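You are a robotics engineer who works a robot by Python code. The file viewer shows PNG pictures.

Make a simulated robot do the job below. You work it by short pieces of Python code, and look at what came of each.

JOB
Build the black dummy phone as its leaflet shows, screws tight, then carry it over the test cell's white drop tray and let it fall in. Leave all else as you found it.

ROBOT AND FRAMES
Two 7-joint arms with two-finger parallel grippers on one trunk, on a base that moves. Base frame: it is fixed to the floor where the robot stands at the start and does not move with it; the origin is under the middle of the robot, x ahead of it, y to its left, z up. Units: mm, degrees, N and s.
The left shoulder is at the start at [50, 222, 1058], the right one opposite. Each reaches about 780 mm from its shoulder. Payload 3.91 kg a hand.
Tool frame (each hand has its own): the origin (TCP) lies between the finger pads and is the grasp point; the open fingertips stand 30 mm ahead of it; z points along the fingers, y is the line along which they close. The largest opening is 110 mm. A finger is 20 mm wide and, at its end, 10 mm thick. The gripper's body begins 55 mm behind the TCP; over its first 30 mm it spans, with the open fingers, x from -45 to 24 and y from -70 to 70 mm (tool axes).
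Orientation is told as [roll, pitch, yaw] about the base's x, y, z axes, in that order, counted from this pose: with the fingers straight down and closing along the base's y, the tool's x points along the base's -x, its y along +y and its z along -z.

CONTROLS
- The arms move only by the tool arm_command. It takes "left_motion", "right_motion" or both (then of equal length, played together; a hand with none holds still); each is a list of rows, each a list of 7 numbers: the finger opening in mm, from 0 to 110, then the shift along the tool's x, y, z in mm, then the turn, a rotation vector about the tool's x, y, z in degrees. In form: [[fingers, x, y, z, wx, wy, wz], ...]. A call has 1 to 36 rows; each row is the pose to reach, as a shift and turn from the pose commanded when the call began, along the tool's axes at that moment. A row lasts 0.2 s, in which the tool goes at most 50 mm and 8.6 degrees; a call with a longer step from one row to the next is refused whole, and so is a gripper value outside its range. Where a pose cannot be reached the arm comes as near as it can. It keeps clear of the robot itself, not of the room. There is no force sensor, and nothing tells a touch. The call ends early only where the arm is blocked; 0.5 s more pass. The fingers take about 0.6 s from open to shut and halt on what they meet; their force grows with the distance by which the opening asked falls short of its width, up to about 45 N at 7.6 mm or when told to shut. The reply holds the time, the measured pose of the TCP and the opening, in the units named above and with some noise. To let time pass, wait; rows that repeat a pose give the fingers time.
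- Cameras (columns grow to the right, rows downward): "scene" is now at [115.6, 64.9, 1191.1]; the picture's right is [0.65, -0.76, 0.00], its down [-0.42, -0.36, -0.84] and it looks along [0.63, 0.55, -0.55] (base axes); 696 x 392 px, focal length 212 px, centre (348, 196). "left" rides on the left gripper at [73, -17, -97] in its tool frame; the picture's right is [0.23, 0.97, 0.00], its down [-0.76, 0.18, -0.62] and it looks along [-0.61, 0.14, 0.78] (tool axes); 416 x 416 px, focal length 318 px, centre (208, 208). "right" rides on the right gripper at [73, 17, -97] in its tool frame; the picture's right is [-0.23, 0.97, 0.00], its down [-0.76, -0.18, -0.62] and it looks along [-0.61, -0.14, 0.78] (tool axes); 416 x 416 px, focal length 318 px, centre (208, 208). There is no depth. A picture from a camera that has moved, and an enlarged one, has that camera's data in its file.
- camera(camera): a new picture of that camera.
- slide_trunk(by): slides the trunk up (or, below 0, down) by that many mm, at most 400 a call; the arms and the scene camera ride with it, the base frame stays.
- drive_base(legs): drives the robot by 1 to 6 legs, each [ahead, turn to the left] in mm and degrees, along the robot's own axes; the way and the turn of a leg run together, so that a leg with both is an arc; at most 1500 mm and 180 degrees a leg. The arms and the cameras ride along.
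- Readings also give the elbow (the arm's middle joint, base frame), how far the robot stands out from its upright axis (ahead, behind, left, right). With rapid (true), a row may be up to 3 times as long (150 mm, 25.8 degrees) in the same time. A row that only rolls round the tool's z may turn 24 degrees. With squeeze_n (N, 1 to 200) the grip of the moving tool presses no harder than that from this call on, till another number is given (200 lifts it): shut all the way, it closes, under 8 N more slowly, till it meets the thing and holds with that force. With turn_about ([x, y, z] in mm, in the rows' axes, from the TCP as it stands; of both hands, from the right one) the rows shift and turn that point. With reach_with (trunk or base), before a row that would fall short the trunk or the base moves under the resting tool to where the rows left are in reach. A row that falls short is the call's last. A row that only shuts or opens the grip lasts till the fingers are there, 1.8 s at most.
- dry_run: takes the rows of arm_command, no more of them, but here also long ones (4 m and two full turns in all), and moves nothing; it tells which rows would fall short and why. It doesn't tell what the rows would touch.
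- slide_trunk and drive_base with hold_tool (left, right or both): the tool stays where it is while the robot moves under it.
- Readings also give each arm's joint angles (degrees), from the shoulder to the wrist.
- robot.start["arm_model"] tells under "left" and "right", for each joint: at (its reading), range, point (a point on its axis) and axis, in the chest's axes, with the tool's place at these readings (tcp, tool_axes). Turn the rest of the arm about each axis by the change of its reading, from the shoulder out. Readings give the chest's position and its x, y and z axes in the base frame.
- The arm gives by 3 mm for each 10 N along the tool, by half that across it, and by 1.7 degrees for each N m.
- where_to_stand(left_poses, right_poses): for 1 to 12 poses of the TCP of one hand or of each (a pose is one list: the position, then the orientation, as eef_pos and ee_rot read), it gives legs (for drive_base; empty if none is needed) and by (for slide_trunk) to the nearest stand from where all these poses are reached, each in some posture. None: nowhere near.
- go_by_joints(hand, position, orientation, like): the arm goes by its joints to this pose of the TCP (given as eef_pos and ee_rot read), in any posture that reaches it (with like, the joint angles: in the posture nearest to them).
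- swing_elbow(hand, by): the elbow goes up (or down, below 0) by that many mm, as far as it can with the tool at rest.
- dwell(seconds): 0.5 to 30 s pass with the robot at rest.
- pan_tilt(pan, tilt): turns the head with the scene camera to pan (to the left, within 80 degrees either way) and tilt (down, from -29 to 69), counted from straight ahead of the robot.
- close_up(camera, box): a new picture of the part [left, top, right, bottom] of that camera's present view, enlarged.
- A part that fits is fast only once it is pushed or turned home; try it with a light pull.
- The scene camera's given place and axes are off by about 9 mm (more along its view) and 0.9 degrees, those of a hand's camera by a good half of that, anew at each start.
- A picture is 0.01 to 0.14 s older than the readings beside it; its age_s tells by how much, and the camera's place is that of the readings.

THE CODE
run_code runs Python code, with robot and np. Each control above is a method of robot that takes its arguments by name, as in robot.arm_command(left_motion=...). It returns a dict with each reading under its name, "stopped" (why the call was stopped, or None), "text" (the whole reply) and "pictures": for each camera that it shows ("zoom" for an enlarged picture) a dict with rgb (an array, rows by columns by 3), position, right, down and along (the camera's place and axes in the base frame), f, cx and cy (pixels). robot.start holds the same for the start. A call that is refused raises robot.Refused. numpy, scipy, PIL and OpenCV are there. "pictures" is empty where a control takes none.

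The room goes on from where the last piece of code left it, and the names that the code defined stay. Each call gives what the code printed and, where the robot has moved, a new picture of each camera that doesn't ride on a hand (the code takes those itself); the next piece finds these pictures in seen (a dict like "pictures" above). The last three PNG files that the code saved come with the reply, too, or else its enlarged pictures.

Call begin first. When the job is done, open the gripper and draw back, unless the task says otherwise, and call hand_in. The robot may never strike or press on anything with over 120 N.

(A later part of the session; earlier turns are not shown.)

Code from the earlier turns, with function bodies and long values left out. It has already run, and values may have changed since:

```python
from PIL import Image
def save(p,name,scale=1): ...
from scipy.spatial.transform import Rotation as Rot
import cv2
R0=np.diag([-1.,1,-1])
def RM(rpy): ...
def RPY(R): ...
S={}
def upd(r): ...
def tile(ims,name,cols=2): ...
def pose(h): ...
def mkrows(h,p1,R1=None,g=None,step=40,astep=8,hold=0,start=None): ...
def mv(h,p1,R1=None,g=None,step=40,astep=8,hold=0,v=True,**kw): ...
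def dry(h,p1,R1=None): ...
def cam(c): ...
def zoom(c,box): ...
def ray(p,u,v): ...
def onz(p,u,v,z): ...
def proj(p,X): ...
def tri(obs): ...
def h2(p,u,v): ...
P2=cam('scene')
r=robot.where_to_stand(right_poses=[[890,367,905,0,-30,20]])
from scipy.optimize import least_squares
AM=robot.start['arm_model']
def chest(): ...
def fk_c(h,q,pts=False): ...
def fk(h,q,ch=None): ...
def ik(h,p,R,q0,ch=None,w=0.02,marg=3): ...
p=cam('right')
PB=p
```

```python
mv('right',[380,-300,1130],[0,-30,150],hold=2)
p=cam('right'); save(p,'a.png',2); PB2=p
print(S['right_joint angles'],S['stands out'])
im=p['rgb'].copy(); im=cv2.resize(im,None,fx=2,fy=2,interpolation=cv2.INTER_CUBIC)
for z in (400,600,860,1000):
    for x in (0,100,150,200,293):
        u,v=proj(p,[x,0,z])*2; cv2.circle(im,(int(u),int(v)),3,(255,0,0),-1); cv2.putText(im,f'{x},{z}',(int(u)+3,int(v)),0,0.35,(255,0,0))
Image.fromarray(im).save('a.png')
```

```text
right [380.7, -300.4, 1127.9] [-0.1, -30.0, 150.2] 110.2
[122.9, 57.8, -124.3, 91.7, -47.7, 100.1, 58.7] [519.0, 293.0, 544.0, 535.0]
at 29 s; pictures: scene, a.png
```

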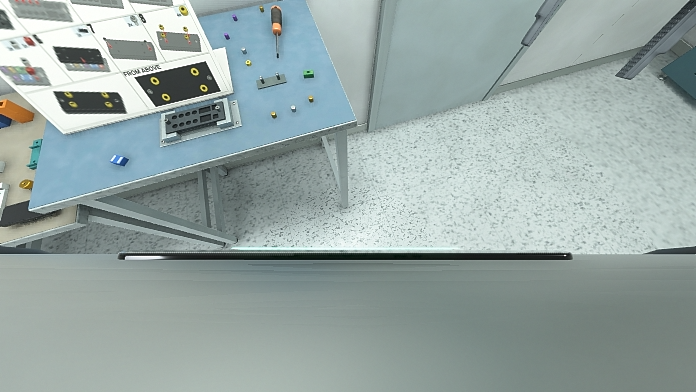

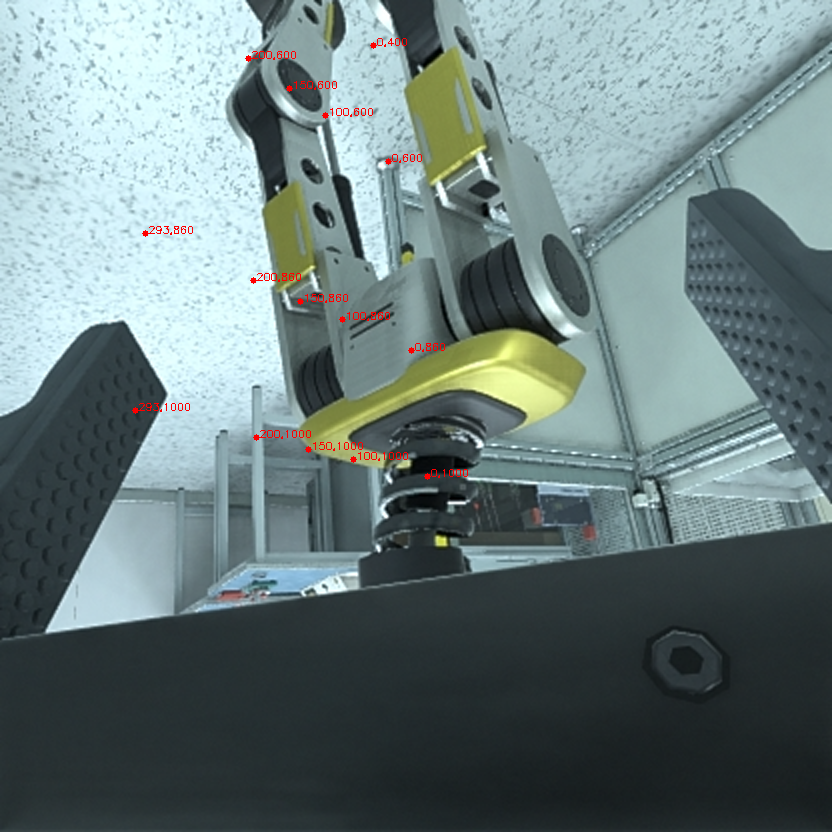

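```python
print(onz(PB2,415,25,0),onz(PB2,295,115,0),onz(PB,390,215,0),onz(PB,300,275,0))
print('legs',onz(P2,344,207,0),onz(P2,232,243,0))
mv('right',[400,-260,1230],[0,0,-100]); mv('right',[330,-230,1240],[0,0,0],hold=1)
r=mv('left',[300,300,1240],[0,0,-20],hold=1)
print(S['left_joint angles'],S['right_joint angles'],S['stands out'])
```

```text
[-985.24 -504.61    0.  ] [-1144.99   166.5      0.  ] [-975.71 -515.16    0.  ] [-1174.79    79.95     0.  ]
legs [534.9   26.82   0.  ] [302.49 708.76   0.  ]
right [399.9, -260.3, 1231.7] [0.2, 0.0, -99.7] 110.2
right [329.4, -229.1, 1239.8] [0.0, -0.1, -0.1] 110.2
left [300.2, 299.4, 1239.5] [0.0, 0.1, -19.7] 110.2
[1.0, 124.7, 24.6, 119.6, -47.9, 91.9, -162.1] [124.4, 57.7, -89.0, 116.0, -59.0, 108.1, -116.2] [377.0, 293.0, 537.0, 524.0]
at 37 s; pictures: scene
```

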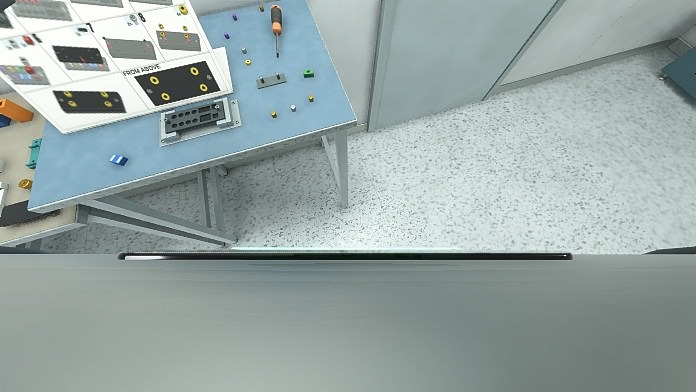

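```python
def rob(): return np.array(S['robot x, y, heading'],float)
def wrap(a): return (a+180)%360-180
def goto(x,y,hd,back=False):
    r0=rob(); d=np.array([x,y])-r0[:2]; a=np.degrees(np.arctan2(d[1],d[0])); L=float(np.linalg.norm(d))
    if back: a+=180; L=-L
    legs=[[0,float(wrap(a-r0[2]))],[L,0],[0,float(wrap(hd-a))]]
    print(legs); r=upd(robot.drive_base(legs=legs)); print(S['robot x, y, heading'],S['chest position']); return r
r=goto(125,243,19.5); print(r['text'])
upd(robot.pan_tilt(pan=0,tilt=45))
```

```text
[[0, 63.18299617532875], [269.80491100052274, 0], [0, -43.782996175328776]]
[127.4, 236.6, 18.9] [125.6, 240.7, 1231.5]
clock: 43.4
left_eef_pos: [313.8, 620.8, 1239.9]
left_ee_rot: [0.2, 0.0, -1.1]
left_opening: 110.2
left_joint angles: [0.9, 124.8, 24.7, 119.5, -47.9, 91.8, -162.1]
left_elbow: [36.6, 698.5, 1409.0]
right_eef_pos: [511.1, 131.5, 1240.9]
right_ee_rot: [0.0, 0.1, 18.4]
right_opening: 110.2
right_joint angles: [124.2, 57.8, -88.8, 116.0, -59.1, 108.2, -116.3]
right_elbow: [458.6, -136.0, 1328.7]
trunk travel left (down, up): [-473.0, 9.0]
robot x, y, heading: [127.4, 236.6, 18.9]
stands out: [377.0, 293.0, 537.0, 524.0]
chest position: [125.6, 240.7, 1231.5]
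chest axes: [[0.9471, 0.321, 0.0], [-0.321, 0.9471, -0.0002], [0.0, 0.0002, 1.0]]
head pan, tilt: [0.1, 68.7]
at 45 s; pictures: scene
```

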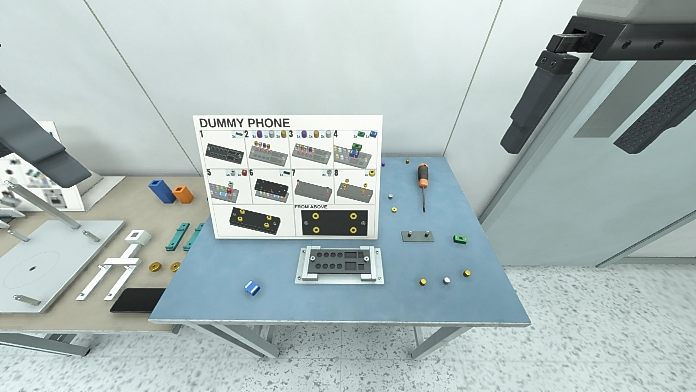

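```python
P3=seen['scene']
a=onz(P3,531,323,860); b=onz(P3,149,319,860); print(a,b,onz(P3,442,157,860),np.degrees(np.arctan2(*(b-a)[[1,0]]))-90)
TH=19.3; RW=Rot.from_euler('z',TH,degrees=True).as_matrix(); OW=np.array([497.,-28,0])
def W(u,v=None,z=None): 
    x=np.array([u,v,z],float) if v is not None else np.array(u,float)
    return OW+x@RW.T
def U(X): return (np.array(X,float)-OW)@RW
def RO(yaw=0,fwd=0,left=0):
    # yaw about the tool axis, then fingers lean forward (+u) by fwd and to the left (+v) by left
    return RW@Rot.from_euler('x',left,degrees=True).as_matrix()@Rot.from_euler('y',-fwd,degrees=True).as_matrix()@Rot.from_euler('z',yaw,degrees=True).as_matrix()@R0
print(RO(0,30)[:,2]@RW, RO(0,0,30)[:,2]@RW)
print(U(a),U(b),U(S['chest position']),U(S['right_eef_pos']),U(S['left_eef_pos']))
mv('right',W(120,200,1240),RO(-90,10)); mv('right',W(200,250,1240),RO(-180,25))
dry('right',W(380,330,1210),RO(-180,30))
print(S['right_joint angles'])
```

```text
[482.65 -28.07 860.  ] [239.52 708.99 860.  ] [1032.72  157.1   860.  ] 18.256116224002938
[ 0.5  -0.   -0.87] [ 0.    0.5  -0.87]
[-13.57   4.68 860.  ] [  0.57 780.67 860.  ] [-261.82  376.07 1231.5 ] [  65.77  145.44 1240.8 ] [  41.59  672.44 1240.1 ]
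right [545.9, 197.9, 1238.7] [10.1, -0.2, -70.5] 110.2
right [604.1, 276.4, 1240.7] [-0.4, 24.8, -161.0] 110.2
every row is in reach
[134.3, 33.4, -110.0, 103.5, -75.9, 77.4, 65.4]
at 50 s; pictures: scene
```

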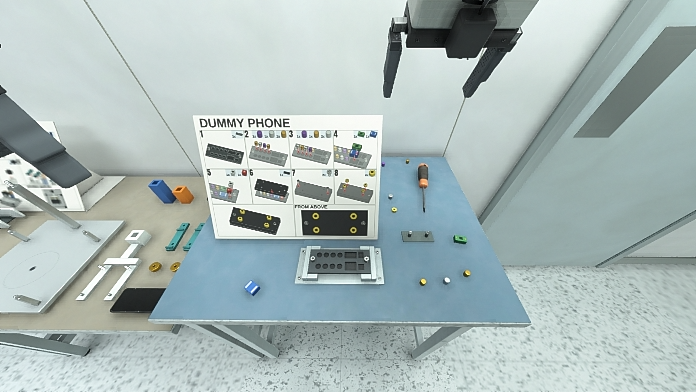

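```python
mv('right',W(410,400,1220),RO(-180,35),hold=2)
p=cam('right'); save(p,'a.png',2.5); PH1=p; print(U(p['position']))
```

```text
right [751.4, 484.0, 1218.8] [0.1, 35.1, -160.6] 110.2
[ 414.12  381.36 1340.7 ]
at 53 s; pictures: scene, a.png
```

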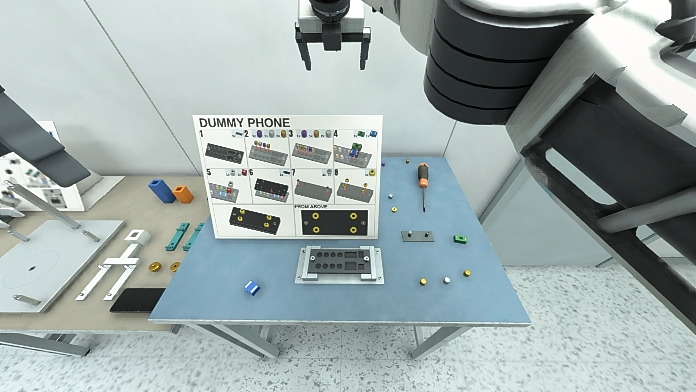

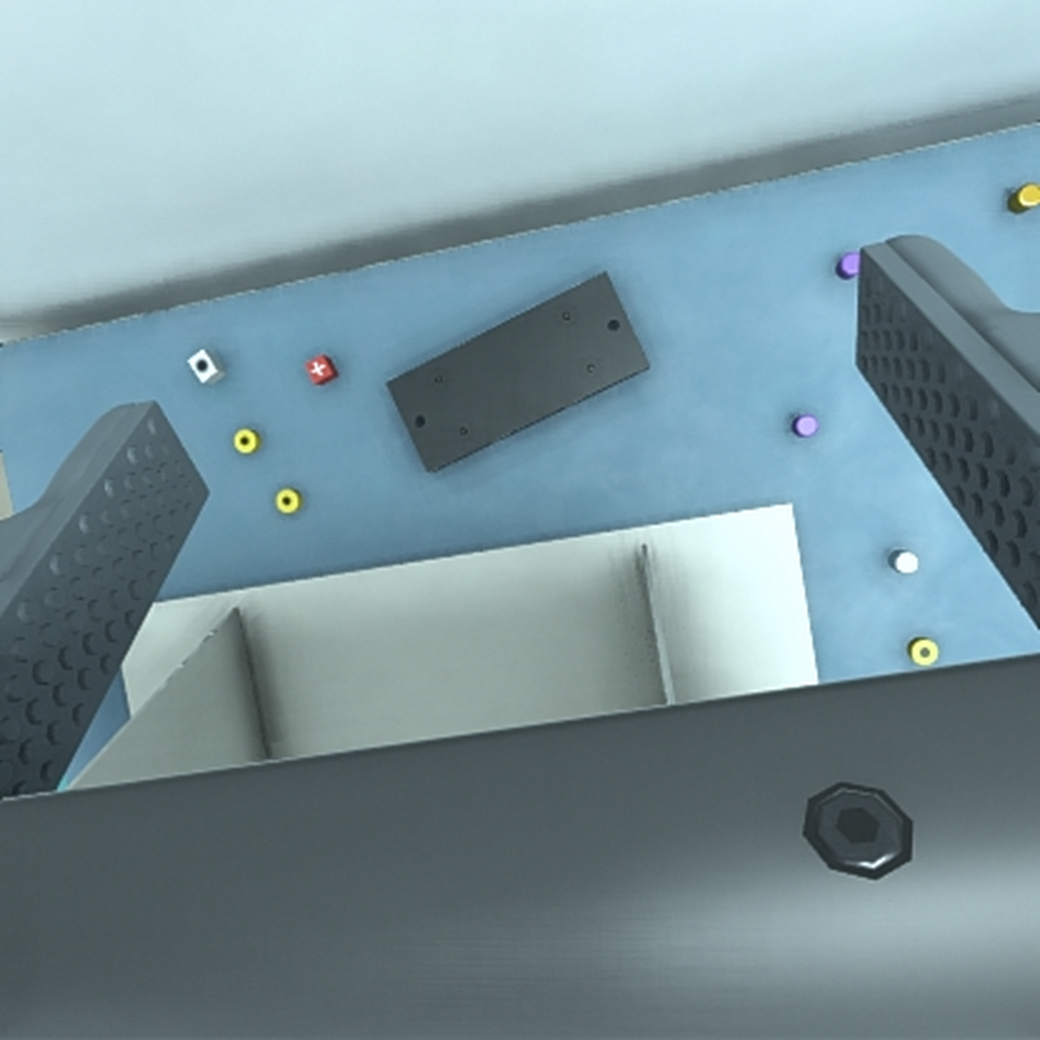

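```python
for n,(x,y),z in [('cam',(202,366),875),('red',(318,370),875),('ring',(245,441),870),('ring',(287,501),870),('c1',(388,383),878),('c2',(606,273),878),('c3',(650,367),878),('c4',(431,471),878),('foot',(792,504),863),('foot2',(155,603),863),('rib',(644,545),863),('rib2',(237,608),863),('edge',(500,233),860),('purple',(805,425),875),('purple',(850,264),875),('gold',(1028,196),875)]:
    print(n,U(onz(PH1,x/2.5,y/2.5,z)))
mv('right',W(400,500,1225),RO(-170,35,10),hold=2)
p=cam('right'); save(p,'a.png',2.5); PH2=p; print(U(p['position']), S['right_joint angles'],U(S['right_elbow']))
```

```text
cam [520.41 622.97 875.  ]
red [503.06 550.63 875.  ]
ring [470.81 607.74 870.  ]
ring [429.34 588.62 870.  ]
c1 [486.3 508.7 878. ]
c2 [521.49 371.51 878.  ]
c3 [464.56 356.6  878.  ]
c4 [430.32 493.2  878.  ]
foot [372.29 289.82 863.  ]
foot2 [380.84 694.08 863.  ]
rib [363.5  377.69 863.  ]
rib2 [368.39 639.11 863.  ]
edge [562.34 428.45 860.  ]
purple [415.86 277.94 875.  ]
purple [498.12 240.25 875.  ]
gold [513.44 145.95 875.  ]
right [751.3, 484.2, 1218.8] [0.1, 35.3, -160.6] 110.2
[ 414.09  381.58 1340.7 ] [106.7, -20.2, -99.8, 10.5, -89.8, 72.2, 31.5] [  50.58  273.03 1306.8 ]
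at 53 s; pictures: scene, a.png
```

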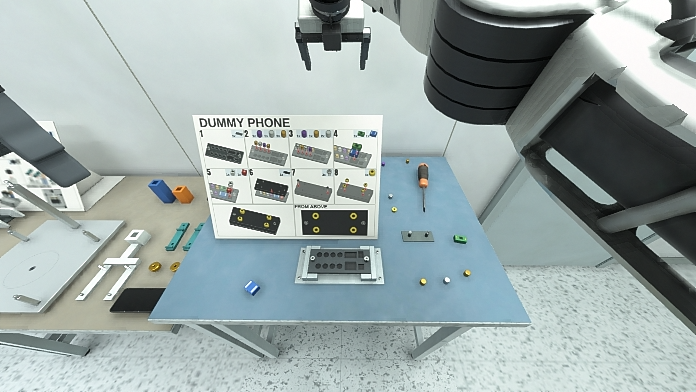

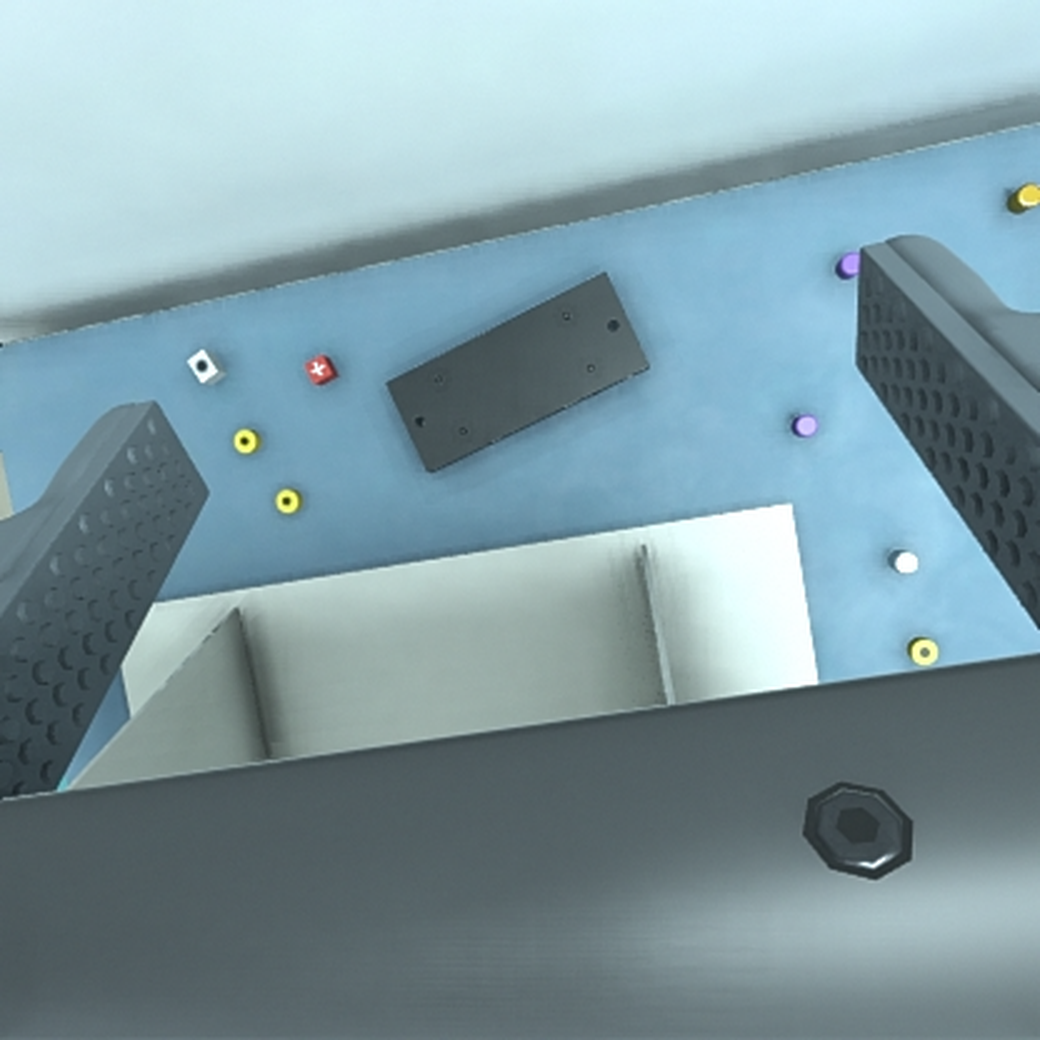

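```python
mv('right',W(150,150,1240),RO(-180,15),hold=1)
mv('left',W(150,650,1240),RO(80,10)); mv('left',W(250,650,1240),RO(170,25)); 
dry('left',W(410,660,1220),RO(180,35))
mv('left',W(410,660,1220),RO(180,35),hold=2)
p=cam('left'); save(p,'a.png',2.5); PH2=p; print(U(p['position']), S['left_joint angles'],U(S['left_elbow']))
```

```text
right [589.0, 162.0, 1242.5] [-0.1, 14.8, -160.8] 110.2
left [424.5, 634.9, 1240.5] [-9.6, -1.8, 99.6] 110.2
left [519.6, 668.1, 1238.6] [-4.5, 24.8, -171.7] 110.2
every row is in reach
left [664.2, 727.3, 1221.5] [-0.2, 35.0, -160.7] 110.2
[ 410.75  673.7  1343.2 ] [-62.2, 146.8, 65.1, 57.6, -79.6, 62.7, 23.8] [  23.55  744.67 1341.8 ]
at 64 s; pictures: scene, a.png
```

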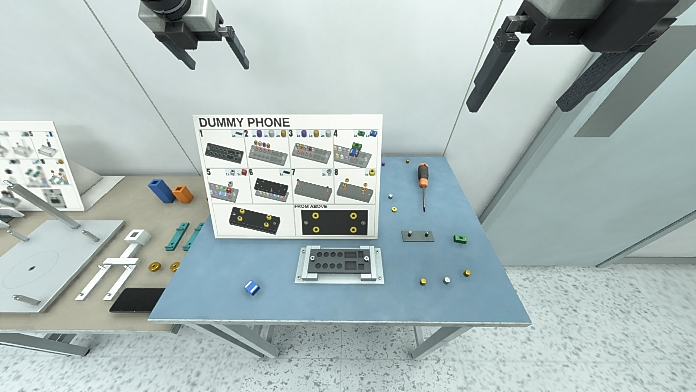

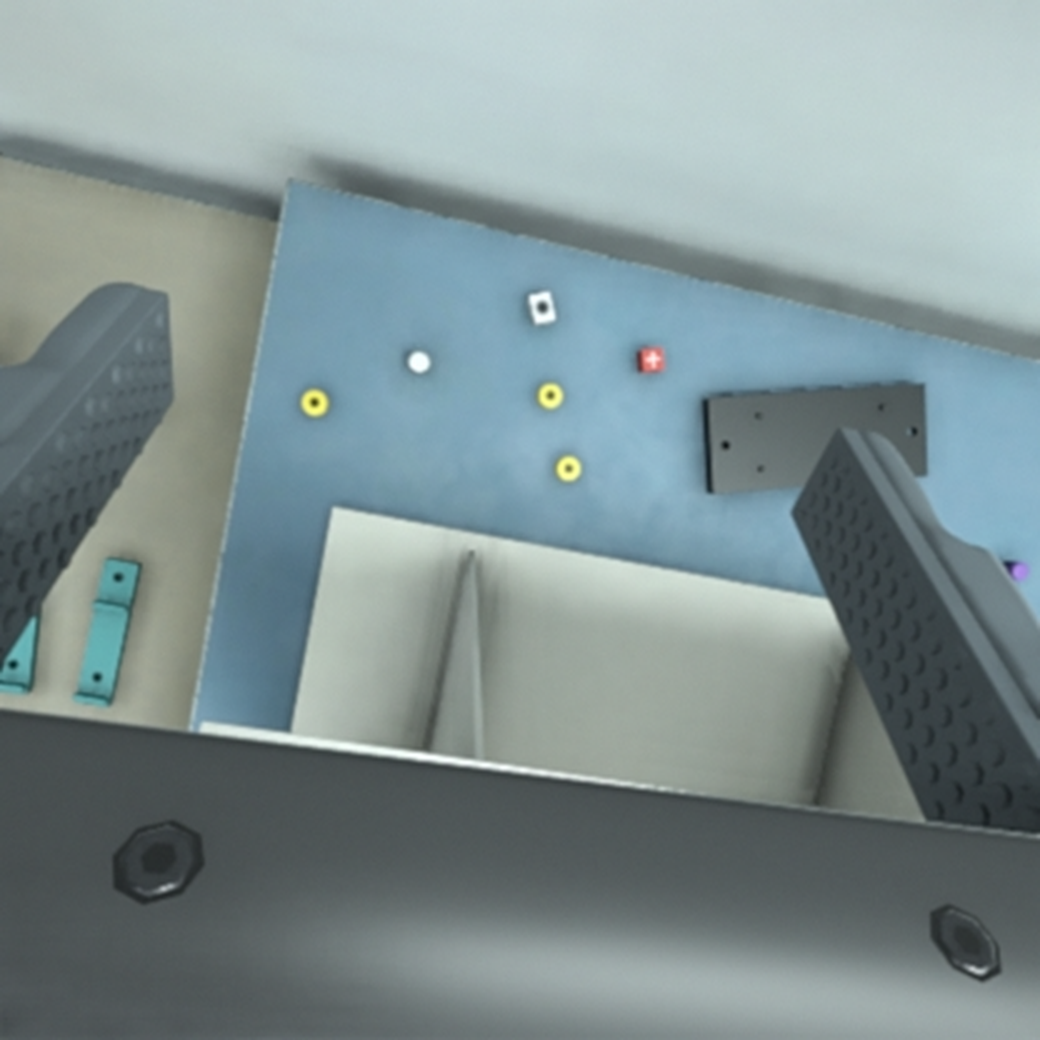

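```python
for n,(x,y),z in [('cam',(542,307),875),('red',(652,359),875),('ring',(550,396),870),('ring',(568,469),870),('ring',(315,403),870),('grey',(419,362),875),('corner',(290,180),860),('foot2',(333,507),863),('top',(200,725),1140),('top',(700,795),1140)]:
    print(n,U(onz(PH2,x/2.5,y/2.5,z)))
mv('left',W(100,720,1240),RO(150,10)); mv('left',W(30,720,1240),RO(90,0))
mv('right',W(80,250,1150),RO(-90,0))
mv('right',W(100,385,1000),RO(-90,0),hold=3)
p=cam('right'); save(p,'a.png',2.5); print(S['right_joint angles'],U(S['right_elbow']))
```

```text
cam [512.94 618.23 875.  ]
red [497.11 547.17 875.  ]
ring [463.74 602.9  870.  ]
ring [423.07 583.71 870.  ]
ring [432.43 736.55 870.  ]
grey [466.97 682.48 875.  ]
corner [555.36 773.37 860.  ]
foot2 [374.65 716.84 863.  ]
top [ 335.77  714.53 1140.  ]
top [ 335.66  581.77 1140.  ]
left [354.8, 687.1, 1237.6] [-4.8, 8.7, 168.5] 110.2
left [286.6, 660.5, 1241.9] [-0.2, -0.2, 109.3] 110.2
right [491.2, 232.7, 1150.3] [-0.1, -0.2, -70.4] 110.2
right [461.5, 367.5, 998.9] [0.2, 0.2, -71.0] 110.2
[95.7, 12.7, -103.5, 104.5, -87.9, 76.6, 0.7] [  76.51  107.45 1253.9 ]
at 73 s; pictures: scene, a.png
```

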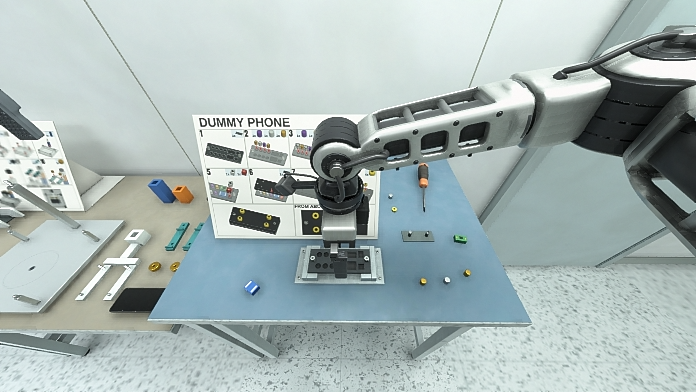

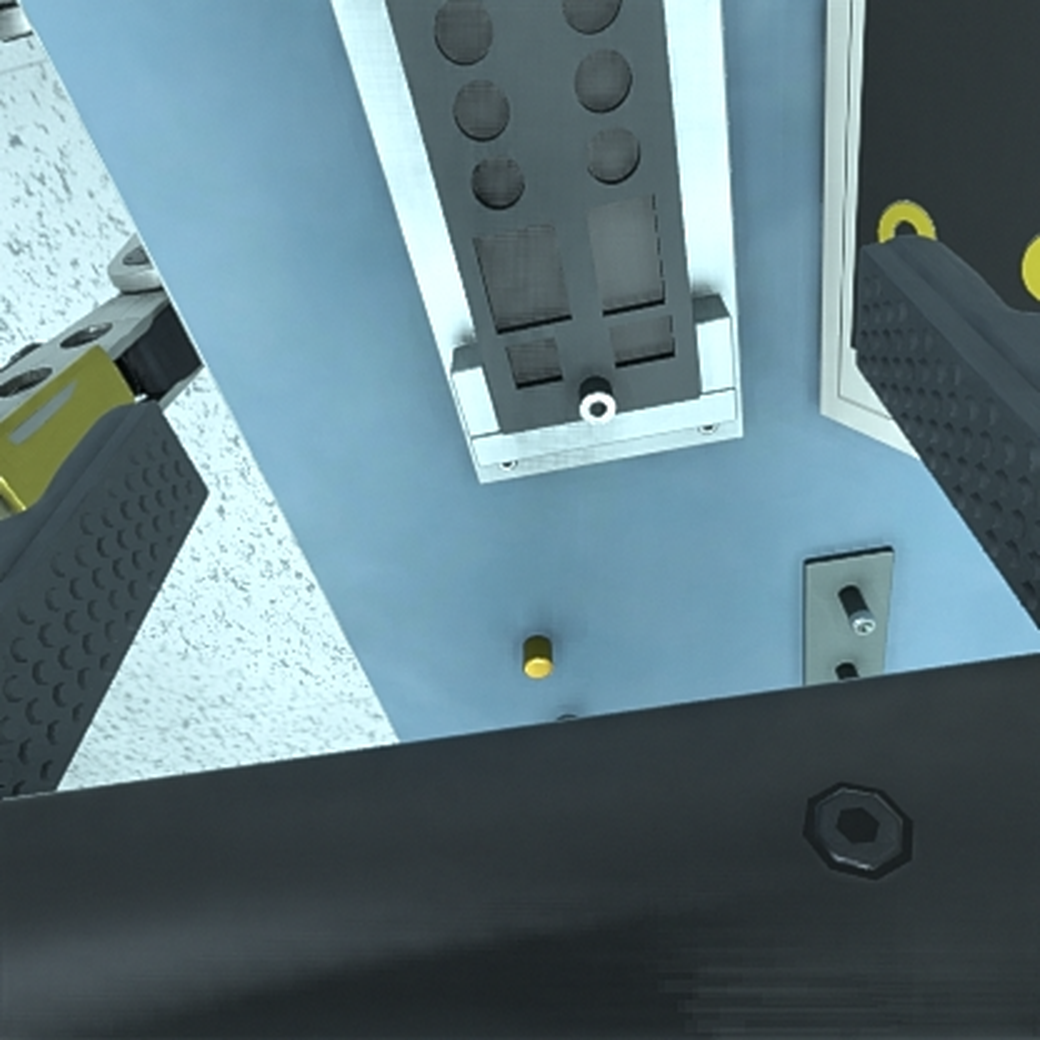

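```python
r=robot.camera(camera='right'); print(r.keys()); print(r['text'])
for i in range(4):
    r=upd(robot.dwell(seconds=0.5)); p=cam('right'); T,R=pose('right')
    print(T,S['right_ee_rot'],p['position'],R.T@(np.array(p['position'])-T),R.T@np.array(p['along'])*100,R.T@np.array(p['right'])*100,p['f'],p['cx'],p['cy'],S['chest position'])
print(p['along'],p['right'])
z=zoom('right',[205,128,275,198]); print({k:v for k,v in z.items() if k!='rgb'},z['rgb'].shape); save(z,'a.png',2)
```

```text
dict_keys(['stopped', 'text', 'taken', 'pictures'])
taken
[461.6 367.5 998.7] [0.2, 0.2, -71.0] [ 456.1  443.4 1097.9] [ 73.9   19.86 -98.87] [-60.73 -14.12  78.18] [-22.62  97.4    0.01] 318.1 208.0 208.0 [124.4, 240.8, 1230.1]
[461.5 367.5 998.7] [0.2, 0.2, -71.0] [ 456.   443.4 1097.9] [ 73.9   19.86 -98.87] [-60.74 -14.13  78.18] [-22.6   97.41   0.03] 318.1 208.0 208.0 [124.4, 240.8, 1230.1]
[461.5 367.5 998.7] [0.2, 0.2, -71.0] [ 456.   443.4 1097.9] [ 73.9   19.86 -98.87] [-60.74 -14.12  78.18] [-22.6   97.41   0.02] 318.1 208.0 208.0 [124.4, 240.8, 1230.1]
[461.5 367.5 998.7] [0.2, 0.2, -71.0] [ 456.   443.4 1097.9] [ 73.9   19.86 -98.87] [-60.74 -14.12  78.18] [-22.6   97.41   0.02] 318.1 208.0 208.0 [124.4, 240.8, 1230.1]
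[ 0.07 -0.62 -0.78] [0.99 0.1  0.  ]
{'position': array([ 456. ,  443.4, 1097.9]), 'right': array([0.99, 0.1 , 0.  ]), 'down': array([ 0.08, -0.78,  0.62]), 'along': array([ 0.07, -0.62, -0.78]), 'f': 1890.2, 'cx': 17.8, 'cy': 475.4, 'age_s': 0.077} (416, 416, 3)
at 75 s; pictures: scene, a.png
```

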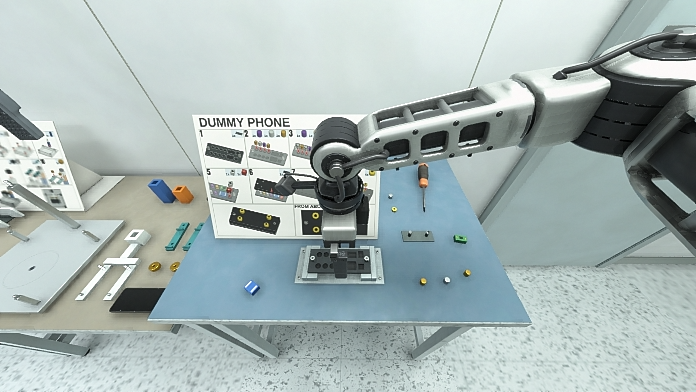

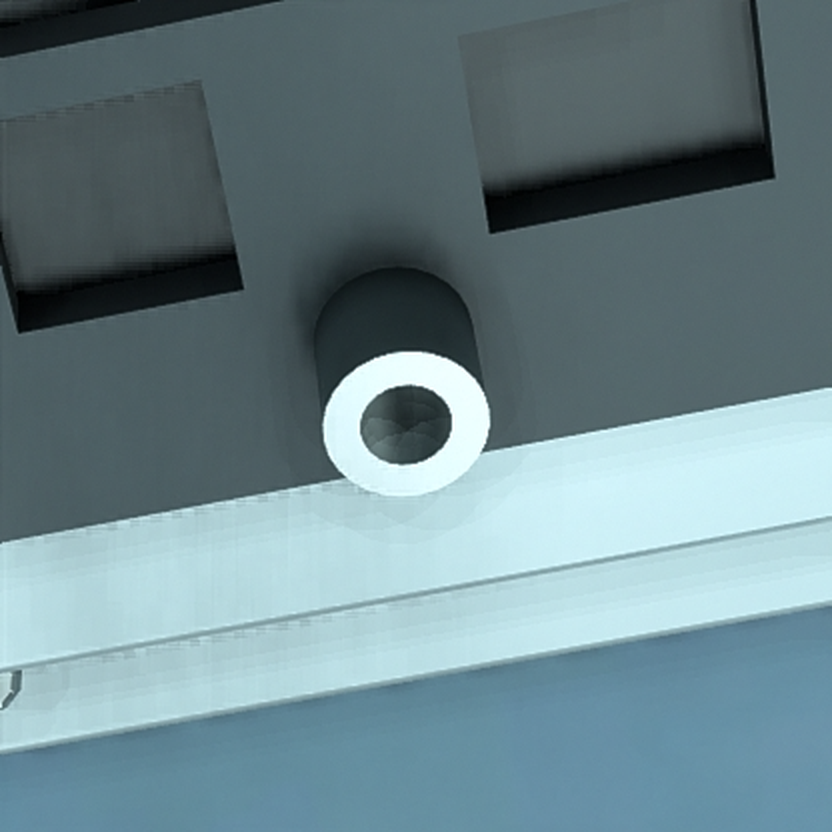

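```python
def shot(h,X=None,half=35):
    p=cam(h) if X is None else None
    if X is not None:
        p0=cam(h); u,v=proj(p0,X)
        if not(10<u<406 and 10<v<406): return None
        u=np.clip(u,half,416-half); v=np.clip(v,half,416-half)
        p=zoom(h,[u-half,v-half,u+half,v+half])
    p['T'],p['R']=pose(h); p['q']=S[h+'_joint angles']; return p
BR=onz(z,203,212,895); print(U(BR)); BL=W(U(BR)+[0,122,0])
CAL=[]
poses=[((110,440,1000),(-90,0,0)),((80,470,990),(-90,0,0)),((130,430,1060),(-90,0,0)),((100,400,1000),(-45,0,0)),((70,400,1000),(0,0,0)),((80,400,1080),(0,0,0)),((70,380,1000),(30,0,0)),((40,400,1020),(-30,15,0)),((110,420,1020),(-130,0,0)),((110,380,1040),(-180,5,0)),((100,370,1020),(-225,0,0)),((100,330,1000),(-265,0,0))]
for P_,o in poses:
    mv('right',W(P_),RO(*o),hold=3,v=False); upd(robot.dwell(seconds=0.5))
    ps=[shot('right',X) for X in (BL,BR)]; p=shot('right'); CAL.append(ps+[p])
    T,R=pose('right'); print(U(T),R.T@(np.array(p['position'])-T),R.T@np.array(p['along'])*100,R.T@np.array(p['right'])*100)
blank=np.zeros((208,208,3),np.uint8)
tile([cv2.resize(p['rgb'],(208,208),interpolation=cv2.INTER_AREA) if p else blank for c in CAL for p in c[:2]],'a.png',6)
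```

```text
[112.24 337.2  895.  ]
[ 112.98  440.3  1001.6 ] [ 72.91  18.22 -96.85] [-60.8  -14.16  78.12] [-22.61  97.41   0.07]
[ 79.57 471.08 987.3 ] [  72.74   16.7  -100.23] [-60.68 -14.3   78.19] [-22.58  97.41   0.29]
[ 130.13  428.79 1062.7 ] [ 73.04  18.05 -97.45] [-60.64 -13.98  78.28] [-22.48  97.44  -0.01]
[ 97.29 400.66 997.2 ] [ 72.21  18.22 -97.73] [-60.74 -14.09  78.18] [-22.63  97.4   -0.02]
[  71.01  400.33 1000.2 ] [ 70.96  17.73 -98.22] [-60.83 -14.41  78.06] [-22.99  97.32   0.04]
[  82.04  398.27 1080.1 ] [ 71.61  16.51 -97.52] [-60.62 -14.15  78.27] [-22.65  97.4    0.07]
[ 68.56 380.63 999.8 ] [ 71.98  16.02 -97.35] [-60.76 -14.08  78.16] [-22.5   97.43   0.05]
[  40.26  399.97 1021.4 ] [ 71.75  17.9  -97.66] [-60.84 -14.18  78.08] [-22.71  97.39  -0.02]
[ 111.03  420.54 1020.5 ] [ 75.1   16.99 -97.33] [-60.7  -14.13  78.2 ] [-22.85  97.36  -0.16]
[ 109.89  380.67 1038.8 ] [ 73.52  16.99 -98.11] [-60.68 -14.2   78.22] [-22.67  97.39   0.11]
[  99.11  370.15 1020.9 ] [ 73.87  15.98 -97.32] [-60.7  -14.29  78.17] [-22.72  97.38   0.17]
[ 99.46 328.49 998.5 ] [ 71.25  15.11 -97.43] [-60.68 -14.11  78.22] [-22.6   97.42   0.03]
at 103 s; pictures: scene, a.png
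```

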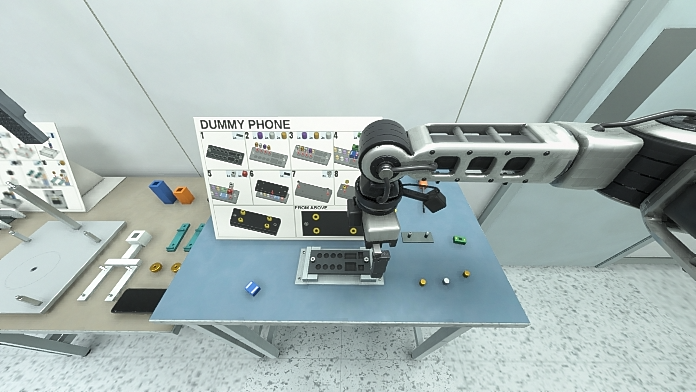

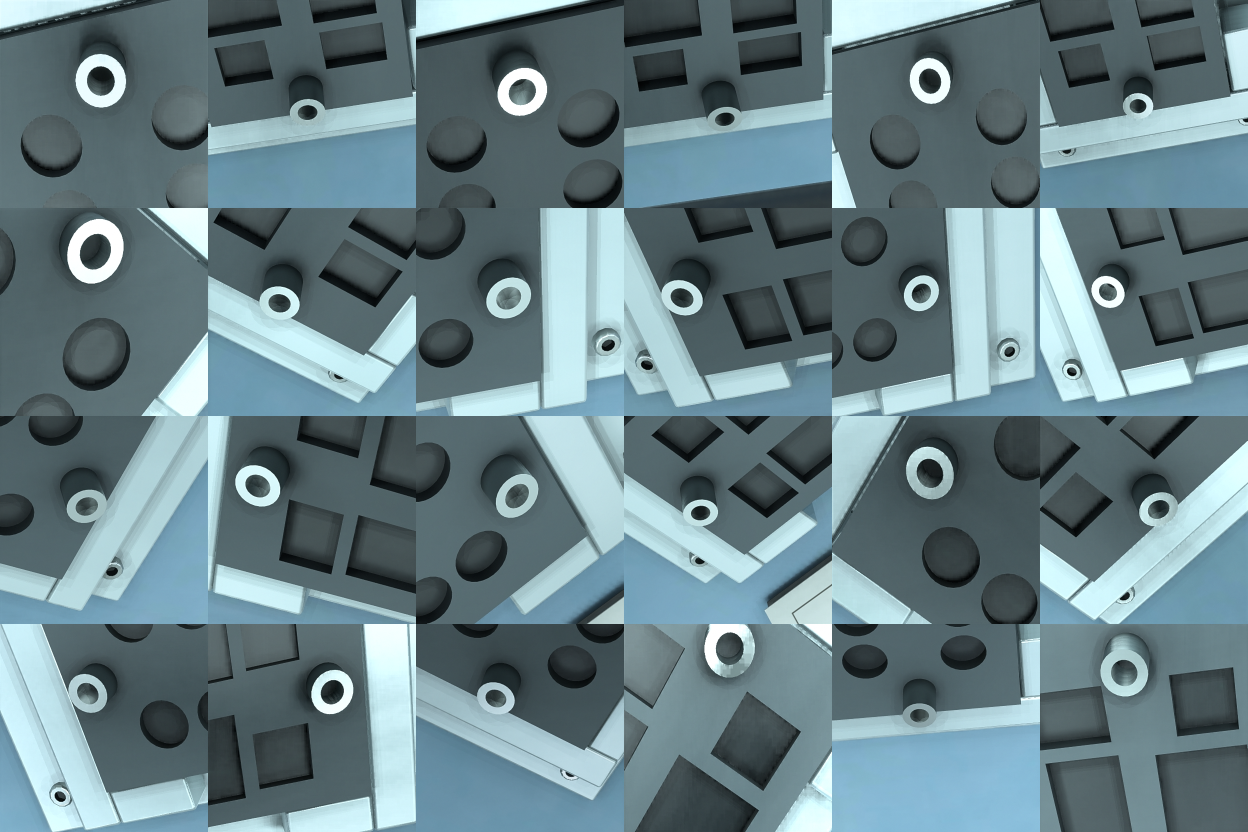

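```python
from scipy.ndimage import map_coordinates, gaussian_filter
clk=[(101,81),(307,112),(522,92),(724,118),(930,81),(1138,105),(95,251),(279,302),(508,297),(682,297),(921,293),(1108,291),(86,506),(258,485),(517,496),(701,512),(930,472),(1158,509),(88,693),(332,692),(495,698),(730,649),(919,715),(1125,673)]
def holefit(img,c,rmax=34):
    g=gaussian_filter(img.astype(float).mean(2),0.8); c=np.array(c,float)
    for it in range(2):
        pts=[]
        for a in np.linspace(0,2*np.pi,48,endpoint=False):
            rr=np.arange(5,rmax,0.25); d=np.array([np.cos(a),np.sin(a)])
            v=map_coordinates(g,[c[1]+rr*d[1],c[0]+rr*d[0]],order=1,mode='nearest'); dv=np.gradient(gaussian_filter(v,2))
            pts.append(c+rr[np.argmax(dv)]*d)
        pts=np.array(pts,np.float32); keep=np.ones(len(pts),bool)
        for k in range(4):
            e=cv2.fitEllipse(pts[keep]); cc=np.array(e[0]); A=np.radians(e[2]); q=(pts-cc)@np.array([[np.cos(A),-np.sin(A)],[np.sin(A),np.cos(A)]])
            res=np.abs(np.hypot(q[:,0]/e[1][0]*2,q[:,1]/e[1][1]*2)-1); keep=res<=max(np.percentile(res,70),0.03)
        c=cc
    return c+0.5
OBS=[]
for k,(x,y) in enumerate(clk):
    p=CAL[k//2][k%2]; c0=np.array([(x%208)*2,(y%208)*2.]); c=holefit(p['rgb'],c0)
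    if np.linalg.norm(c-c0)>4: print(k,c0,c); c=c0+0.5
    OBS.append((p,k%2,c))
def CM(p): 
    M=np.array([p['right'],p['down'],p['along']]).T; u,_,vt=np.linalg.svd(M); return u@vt
def corr(p,x):
    M=CM(p); q=dict(p); q['position']=np.array(p['position'])+M@x[:3]; M2=M@Rot.from_rotvec(x[3:6],degrees=True).as_matrix()
    q['right'],q['down'],q['along']=M2.T; return q
def res(x):
    o=[]
    for p,i,c in OBS:
        X=x[6+3*i:9+3*i]; q=corr(p,x); o+=list((proj(q,X)-c)/p['f']*((X-q['position'])@q['along']))
    return np.array(o)
s=least_squares(res,np.r_[np.zeros(6),BL,BR]); print(s.x[:6],U(s.x[6:9]),U(s.x[9:12]),np.std(s.fun)); print(s.fun.reshape(-1,4))
print(np.sqrt(np.diag(np.linalg.inv(s.jac.T@s.jac)))*np.std(s.fun))
```

```text
[ 3.97  4.45 17.12  0.57 -0.1  -0.37] [113.41 454.57 895.31] [111.84 333.02 895.23] 0.5703941334828899
[[-0.71 -0.73 -0.7  -0.16]
 [ 0.96 -0.61  1.13 -0.29]
 [-0.56 -0.55 -0.63 -0.31]
 [ 0.16  1.16  0.37  1.32]
 [-0.44 -0.65 -0.39 -0.64]
 [ 0.53 -0.21  0.64 -0.15]
 [ 0.44  0.13  0.33 -0.21]
 [-0.76  0.22 -0.25 -0.04]
 [ 0.51  1.22  0.22  0.86]
 [ 0.06 -0.49 -0.28 -0.44]
 [ 0.05 -0.11 -0.07  0.3 ]
 [-0.32  0.75 -0.3  -0.36]]
[1.25 1.4  1.67 0.24 0.34 0.24 0.38 0.33 1.71 0.38 0.36 1.71]
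at 103 s; pictures: none, as the robot has not moved
```

```python
MN={'right':(np.array([73,17,-97.]),),'left':(np.array([73,-17,-97.]),)}
offs=np.array([c[2]['R'].T@(np.array(c[2]['position'])-c[2]['T']) for c in CAL]); print(offs.mean(0),offs.std(0))
Mn=Rot.from_matrix([c[2]['R'].T@CM(c[2]) for c in CAL]); Mn0=Mn.mean().as_matrix(); print(Mn0,(Mn*Mn.mean().inv()).as_rotvec(degrees=True).std(0))
def res2(x,mode,wt):
    o=[]
    for p,i,c in OBS:
        X=x[6+3*i:9+3*i]
        pp=dict(p); pp['position']=(1-wt)*np.array(p['position'])+wt*(p['T']+p['R']@offs.mean(0))
        q=corr(pp,x); d=X-q['position']; z=d@q['along']; n=np.array([d@q['right'],d@q['down']])/z
        n=n*(1+(x[12] if mode>0 else 0))*(1+(x[13] if mode>1 else 0)*(n@n))
        o+=list((n-(c-[p['cx'],p['cy']])/p['f'])*z)
    return np.array(o+[x[12]*1e-3,x[13]*1e-3])
for mode in (0,1,2):
  for wt in (0,0.3,0.5,1):
    s2=least_squares(res2,np.r_[s.x,0,0],args=(mode,wt)); print(mode,wt,s2.x[:6],s2.x[12:]*100,U(s2.x[6:9]),U(s2.x[9:12]),round(np.std(s2.fun),3))
```

```text
[ 72.58  17.03 -97.77] [1.15 0.97 0.82]
[[-0.23 -0.76 -0.61]
 [ 0.97 -0.18 -0.14]
 [ 0.   -0.62  0.78]] [0.06 0.06 0.08]
0 0 [ 3.97  4.45 17.12  0.57 -0.1  -0.37] [0. 0.] [113.41 454.57 895.31] [111.84 333.02 895.23] 0.559
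0 0.3 [ 4.63  4.57 16.13  0.5  -0.35 -0.15] [0. 0.] [113.4  454.58 895.75] [111.16 332.67 895.59] 0.466
0 0.5 [ 5.06  4.66 15.48  0.46 -0.51  0.  ] [0. 0.] [113.39 454.58 896.03] [110.71 332.45 895.82] 0.434
0 1 [ 6.11  4.92 13.88  0.36 -0.9   0.38] [0. 0.] [113.36 454.59 896.74] [109.58 331.89 896.4 ] 0.487
1 0 [ 4.78  2.47 24.16  0.1  -0.36 -0.21] [-3.3  0. ] [113.62 454.3  895.57] [111.47 333.07 895.48] 0.514
1 0.3 [ 5.31  2.87 22.26  0.1  -0.57 -0.01] [-2.86  0.  ] [113.58 454.35 895.97] [110.84 332.73 895.79] 0.425
1 0.5 [ 5.67  3.1  21.14  0.09 -0.71  0.13] [-2.63  0.  ] [113.55 454.37 896.24] [110.42 332.5  896.01] 0.397
1 1 [ 6.61  3.56 18.84  0.03 -1.08  0.48] [-2.3  0. ] [113.5  454.4  896.92] [109.33 331.93 896.55] 0.462
2 0 [ 4.89  2.95 22.42  0.21 -0.39 -0.18] [-2.76  1.23] [113.69 454.3  895.63] [111.42 333.03 895.45] 0.512
2 0.3 [ 5.42  3.34 20.54  0.2  -0.6   0.02] [-2.33  1.22] [113.65 454.34 896.03] [110.79 332.69 895.76] 0.423
2 0.5 [ 5.76  3.5  19.66  0.18 -0.74  0.16] [-2.18  1.03] [113.61 454.37 896.29] [110.38 332.46 895.98] 0.395
2 1 [ 6.61  3.55 18.87  0.03 -1.08  0.48] [-2.3  -0.02] [113.5  454.4  896.92] [109.33 331.93 896.55] 0.462
at 103 s; pictures: none, as the robot has not moved
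```

```python
PN={'right':np.array([73,17,-97.]),'left':np.array([73,-17,-97.])}
MN={'right':Mn0,'left':np.array([[.23,.97,0],[-.76,.18,-.62],[-.61,.14,.78]]).T}
MN['left']=np.diag([1,-1,1])@Mn0@np.diag([-1,1,1]); print(MN['left'])
def toolpose(p,h):
    Rc=CM(p)@MN[h].T; R=Rot.from_matrix([Rc,p['R']]).mean().as_matrix()
    T=0.5*p['T']+0.5*(np.array(p['position'])-R@PN[h]); return T,R
def mount(h,x): return PN[h]+MN[h]@x[:3], MN[h]@Rot.from_rotvec(x[3:6],degrees=True).as_matrix()
def mkcam(p,h,x,T,R):
    t,M=mount(h,x); q=dict(p); q['position']=T+R@t; q['right'],q['down'],q['along']=(R@M).T; q['T'],q['R']=T,R; return q
TP=[toolpose(c[2],'right') for c in CAL]
def res3(x):
    o=[]
    for k,(p,i,c) in enumerate(OBS):
        T,R=TP[k//2]; e=x[12+6*(k//2):18+6*(k//2)]
        q=mkcam(p,'right',x,T+e[:3],Rot.from_rotvec(e[3:],degrees=True).as_matrix()@R); X=x[6+3*i:9+3*i]
        o+=list((proj(q,X)-c)/p['f']*((X-q['position'])@q['along'])/0.06)
    e=x[12:].reshape(-1,6)/[.5,.5,.5,.06,.06,.06]
    return np.r_[o,e.ravel(),x[3:6]/0.5,x[:3]/[6,6,12]]
s3=least_squares(res3,np.r_[s.x,np.zeros(72)]); print(s3.x[:6],U(s3.x[6:9]),U(s3.x[9:12]),s3.cost*2,len(s3.fun)-len(s3.x)); print(np.sqrt(np.diag(np.linalg.inv(s3.jac.T@s3.jac)))[:12])
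XC={'right':s3.x[:6].copy(),'left':np.zeros(6)}; print(mount('right',XC['right'])[0])
def tcam(p,h): return mkcam(p,h,XC[h],np.zeros(3),np.eye(3))
mv('right',W(100,330,1020),RO(-180,0),v=False); mv('right',W(100,330,1020),RO(-90,0))
ims=[];FP=[]
for g in (110,60,14,0):
    mv('right',None,None,g=g,hold=3,v=False); p=shot('right'); FP.append((p,S['right_opening'])); im=cv2.resize(p['rgb'],None,fx=1.6,fy=1.6,interpolation=cv2.INTER_CUBIC); q=tcam(p,'right'); o=S['right_opening']/2; print(o)
    for X in [(x,y,30) for x in(-10,10) for y in(-o,o)]+[(10,y,0) for y in(-o,o)]:
        u,v=proj(q,X)*1.6; cv2.circle(im,(int(u),int(v)),2,(255,0,0),-1)
    ims.append(im)
tile(ims,'a.png')
```

```text
[[ 0.23 -0.76 -0.61]
 [ 0.97  0.18  0.14]
 [-0.   -0.62  0.78]]
[ 3.93  2.74 16.01  0.13 -0.21 -0.01] [113.26 454.74 894.35] [110.89 332.39 894.32] 32.952164295748105 42
[0.66 1.33 1.83 0.1  0.2  0.22 0.34 0.31 2.01 0.34 0.32 2.01]
[ 60.3   18.08 -86.19]
right [481.1, 315.4, 1020.4] [0.0, 0.0, -70.8] 110.2
55.1
29.95
6.75
0.05
at 113 s; pictures: scene, a.png
```

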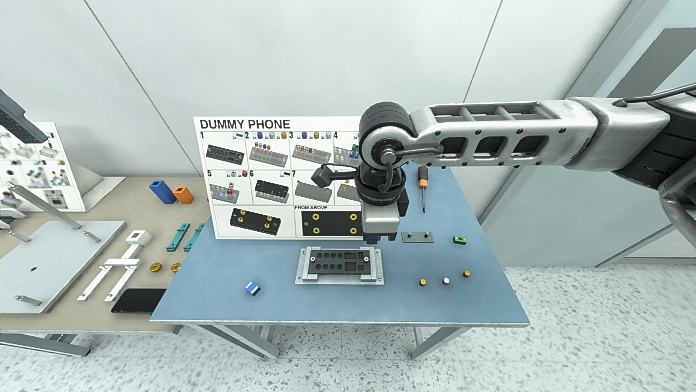

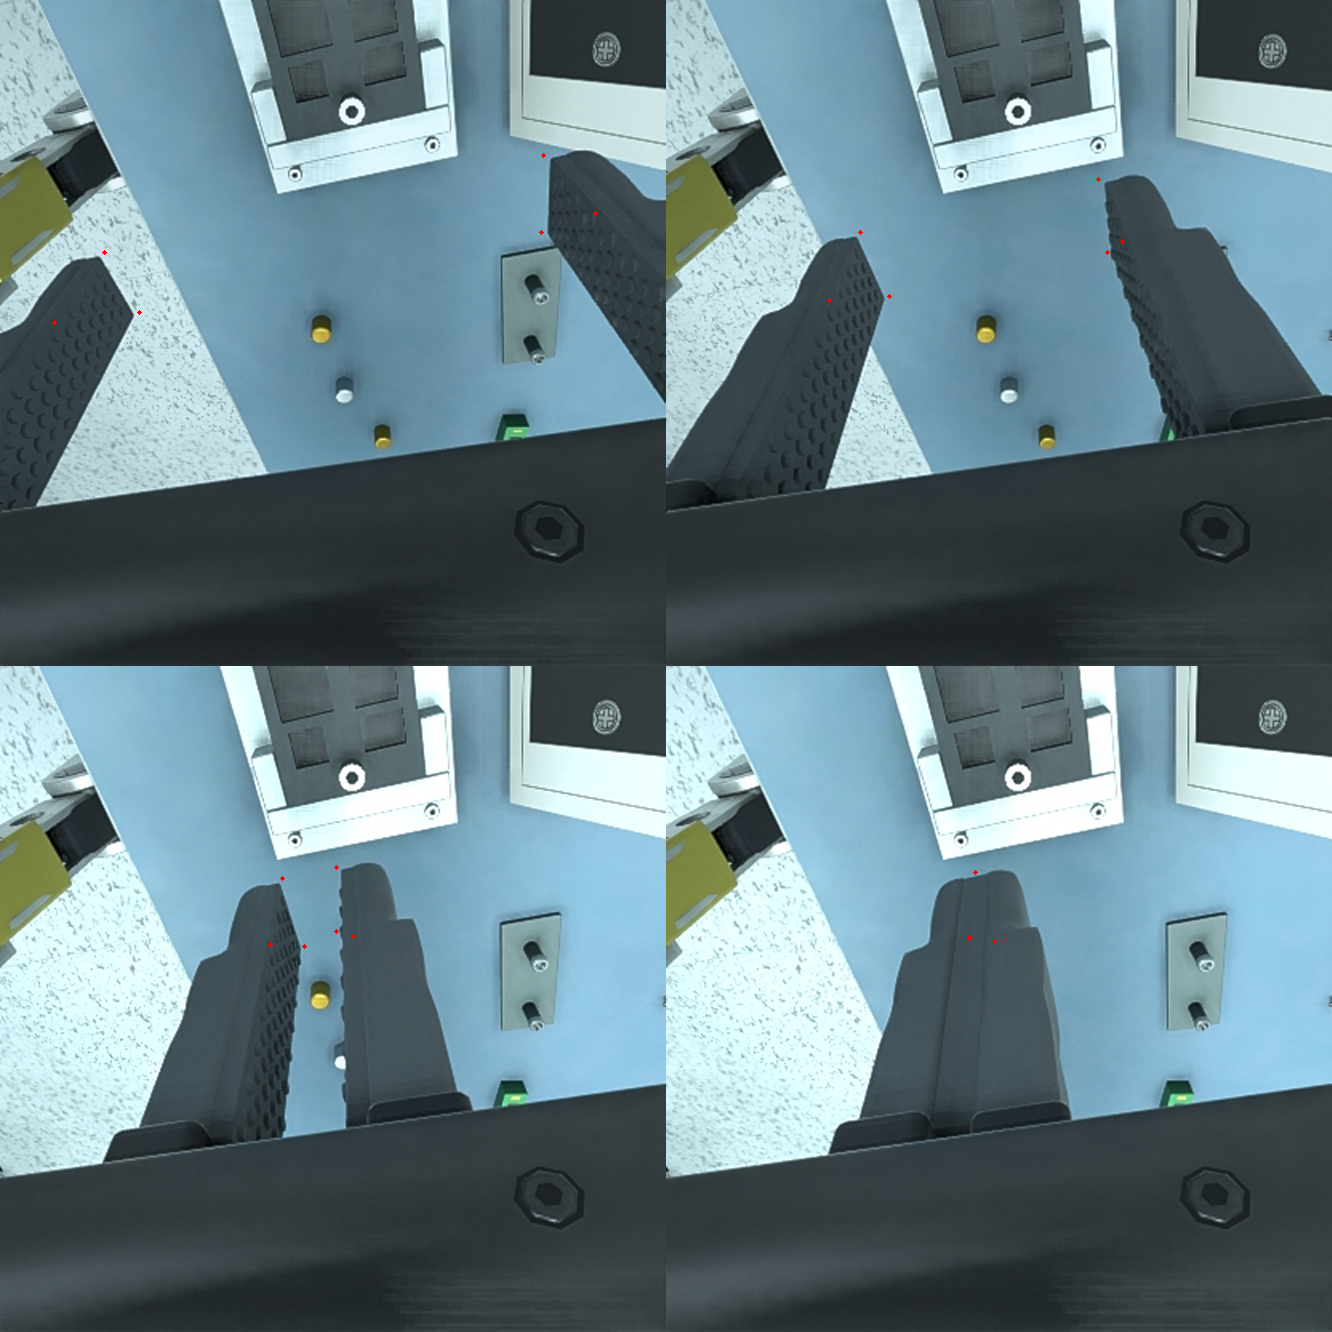

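```python
q=tcam(FP[0][0],'right')
def tricorner(obs,sg):
    L=[]
    for (u,v),o in obs:
        qq=dict(q); qq['position']=q['position']-np.array([0,sg*o,0]); L.append((qq,u/1.6,v/1.6))
    return tri(L)
print(tricorner([((100,257),55.1),((191,237),29.95),((279,218),6.75)],-1))
print(tricorner([((133,314),55.1),((218,297),29.95),((300,281),6.75)],-1))
print(tricorner([((551,158),55.1),((439,182),29.95),((342,204),6.75)],1))
def C(p,h='right'):
    T,R=toolpose(p,h); return mkcam(p,h,XC[h],T,R)
def rect(q,c,z,size,res=0.1):
    # top view in the table frame: up = +u, right = -v
    nu,nv=int(size[0]/res),int(size[1]/res)
    uu=c[0]+size[0]/2-(np.arange(nu)+.5)*res; vv=c[1]+size[1]/2-(np.arange(nv)+.5)*res
    Ug,Vg=np.meshgrid(uu,vv,indexing='ij'); X=W(np.stack([Ug.ravel(),Vg.ravel(),np.full(Ug.size,z)],1))
    px=(proj(q,X)-0.5).astype(np.float32).reshape(nu,nv,2)
    return cv2.remap(q['rgb'],px[...,0],px[...,1],cv2.INTER_CUBIC)
def big(h,box,n=(2,2)):
    # mosaic of enlargements as one picture
    l,t,r_,b=box; w=(r_-l)/n[0]; f=None; tiles=[]
    for j in range(n[1]):
        for i in range(n[0]): tiles.append(zoom(h,[l+i*w,t+j*w,l+(i+1)*w,t+(j+1)*w]))
    p=dict(tiles[0]); H=416; out=np.zeros((H*n[1],H*n[0],3),np.uint8)
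    for k,z_ in enumerate(tiles):
        i,j=k%n[0],k//n[0]; s_=z_['f']/p['f']
        xs=(np.arange(i*H,(i+1)*H)+.5-p['cx'])*s_+z_['cx']-.5; ys=(np.arange(j*H,(j+1)*H)+.5-p['cy'])*s_+z_['cy']-.5
        X,Y=np.meshgrid(xs.astype(np.float32),ys.astype(np.float32)); out[j*H:(j+1)*H,i*H:(i+1)*H]=cv2.remap(z_['rgb'],X,Y,cv2.INTER_LINEAR,borderMode=cv2.BORDER_REPLICATE)
    p['rgb']=out; p['T'],p['R']=pose(h); return p
mv('right',W(112,375,1010),RO(-90,0,-25),g=110,hold=3); upd(robot.dwell(seconds=0.5))
pa=big('right',[112,0,328,288],(3,4)); save(pa,'a.png')
```

```text
(array([ 9.38, -1.09, 28.99]), [0.03, 0.07, 0.05])
(array([-8.87, -0.78, 28.17]), [0.03, 0.06, 0.05])
(array([ 9.68,  1.25, 28.52]), [0.02, 0.1, 0.07])
right [481.1, 363.7, 1008.8] [-0.2, -25.0, -70.6] 109.9
at 115 s; pictures: scene, a.png
```

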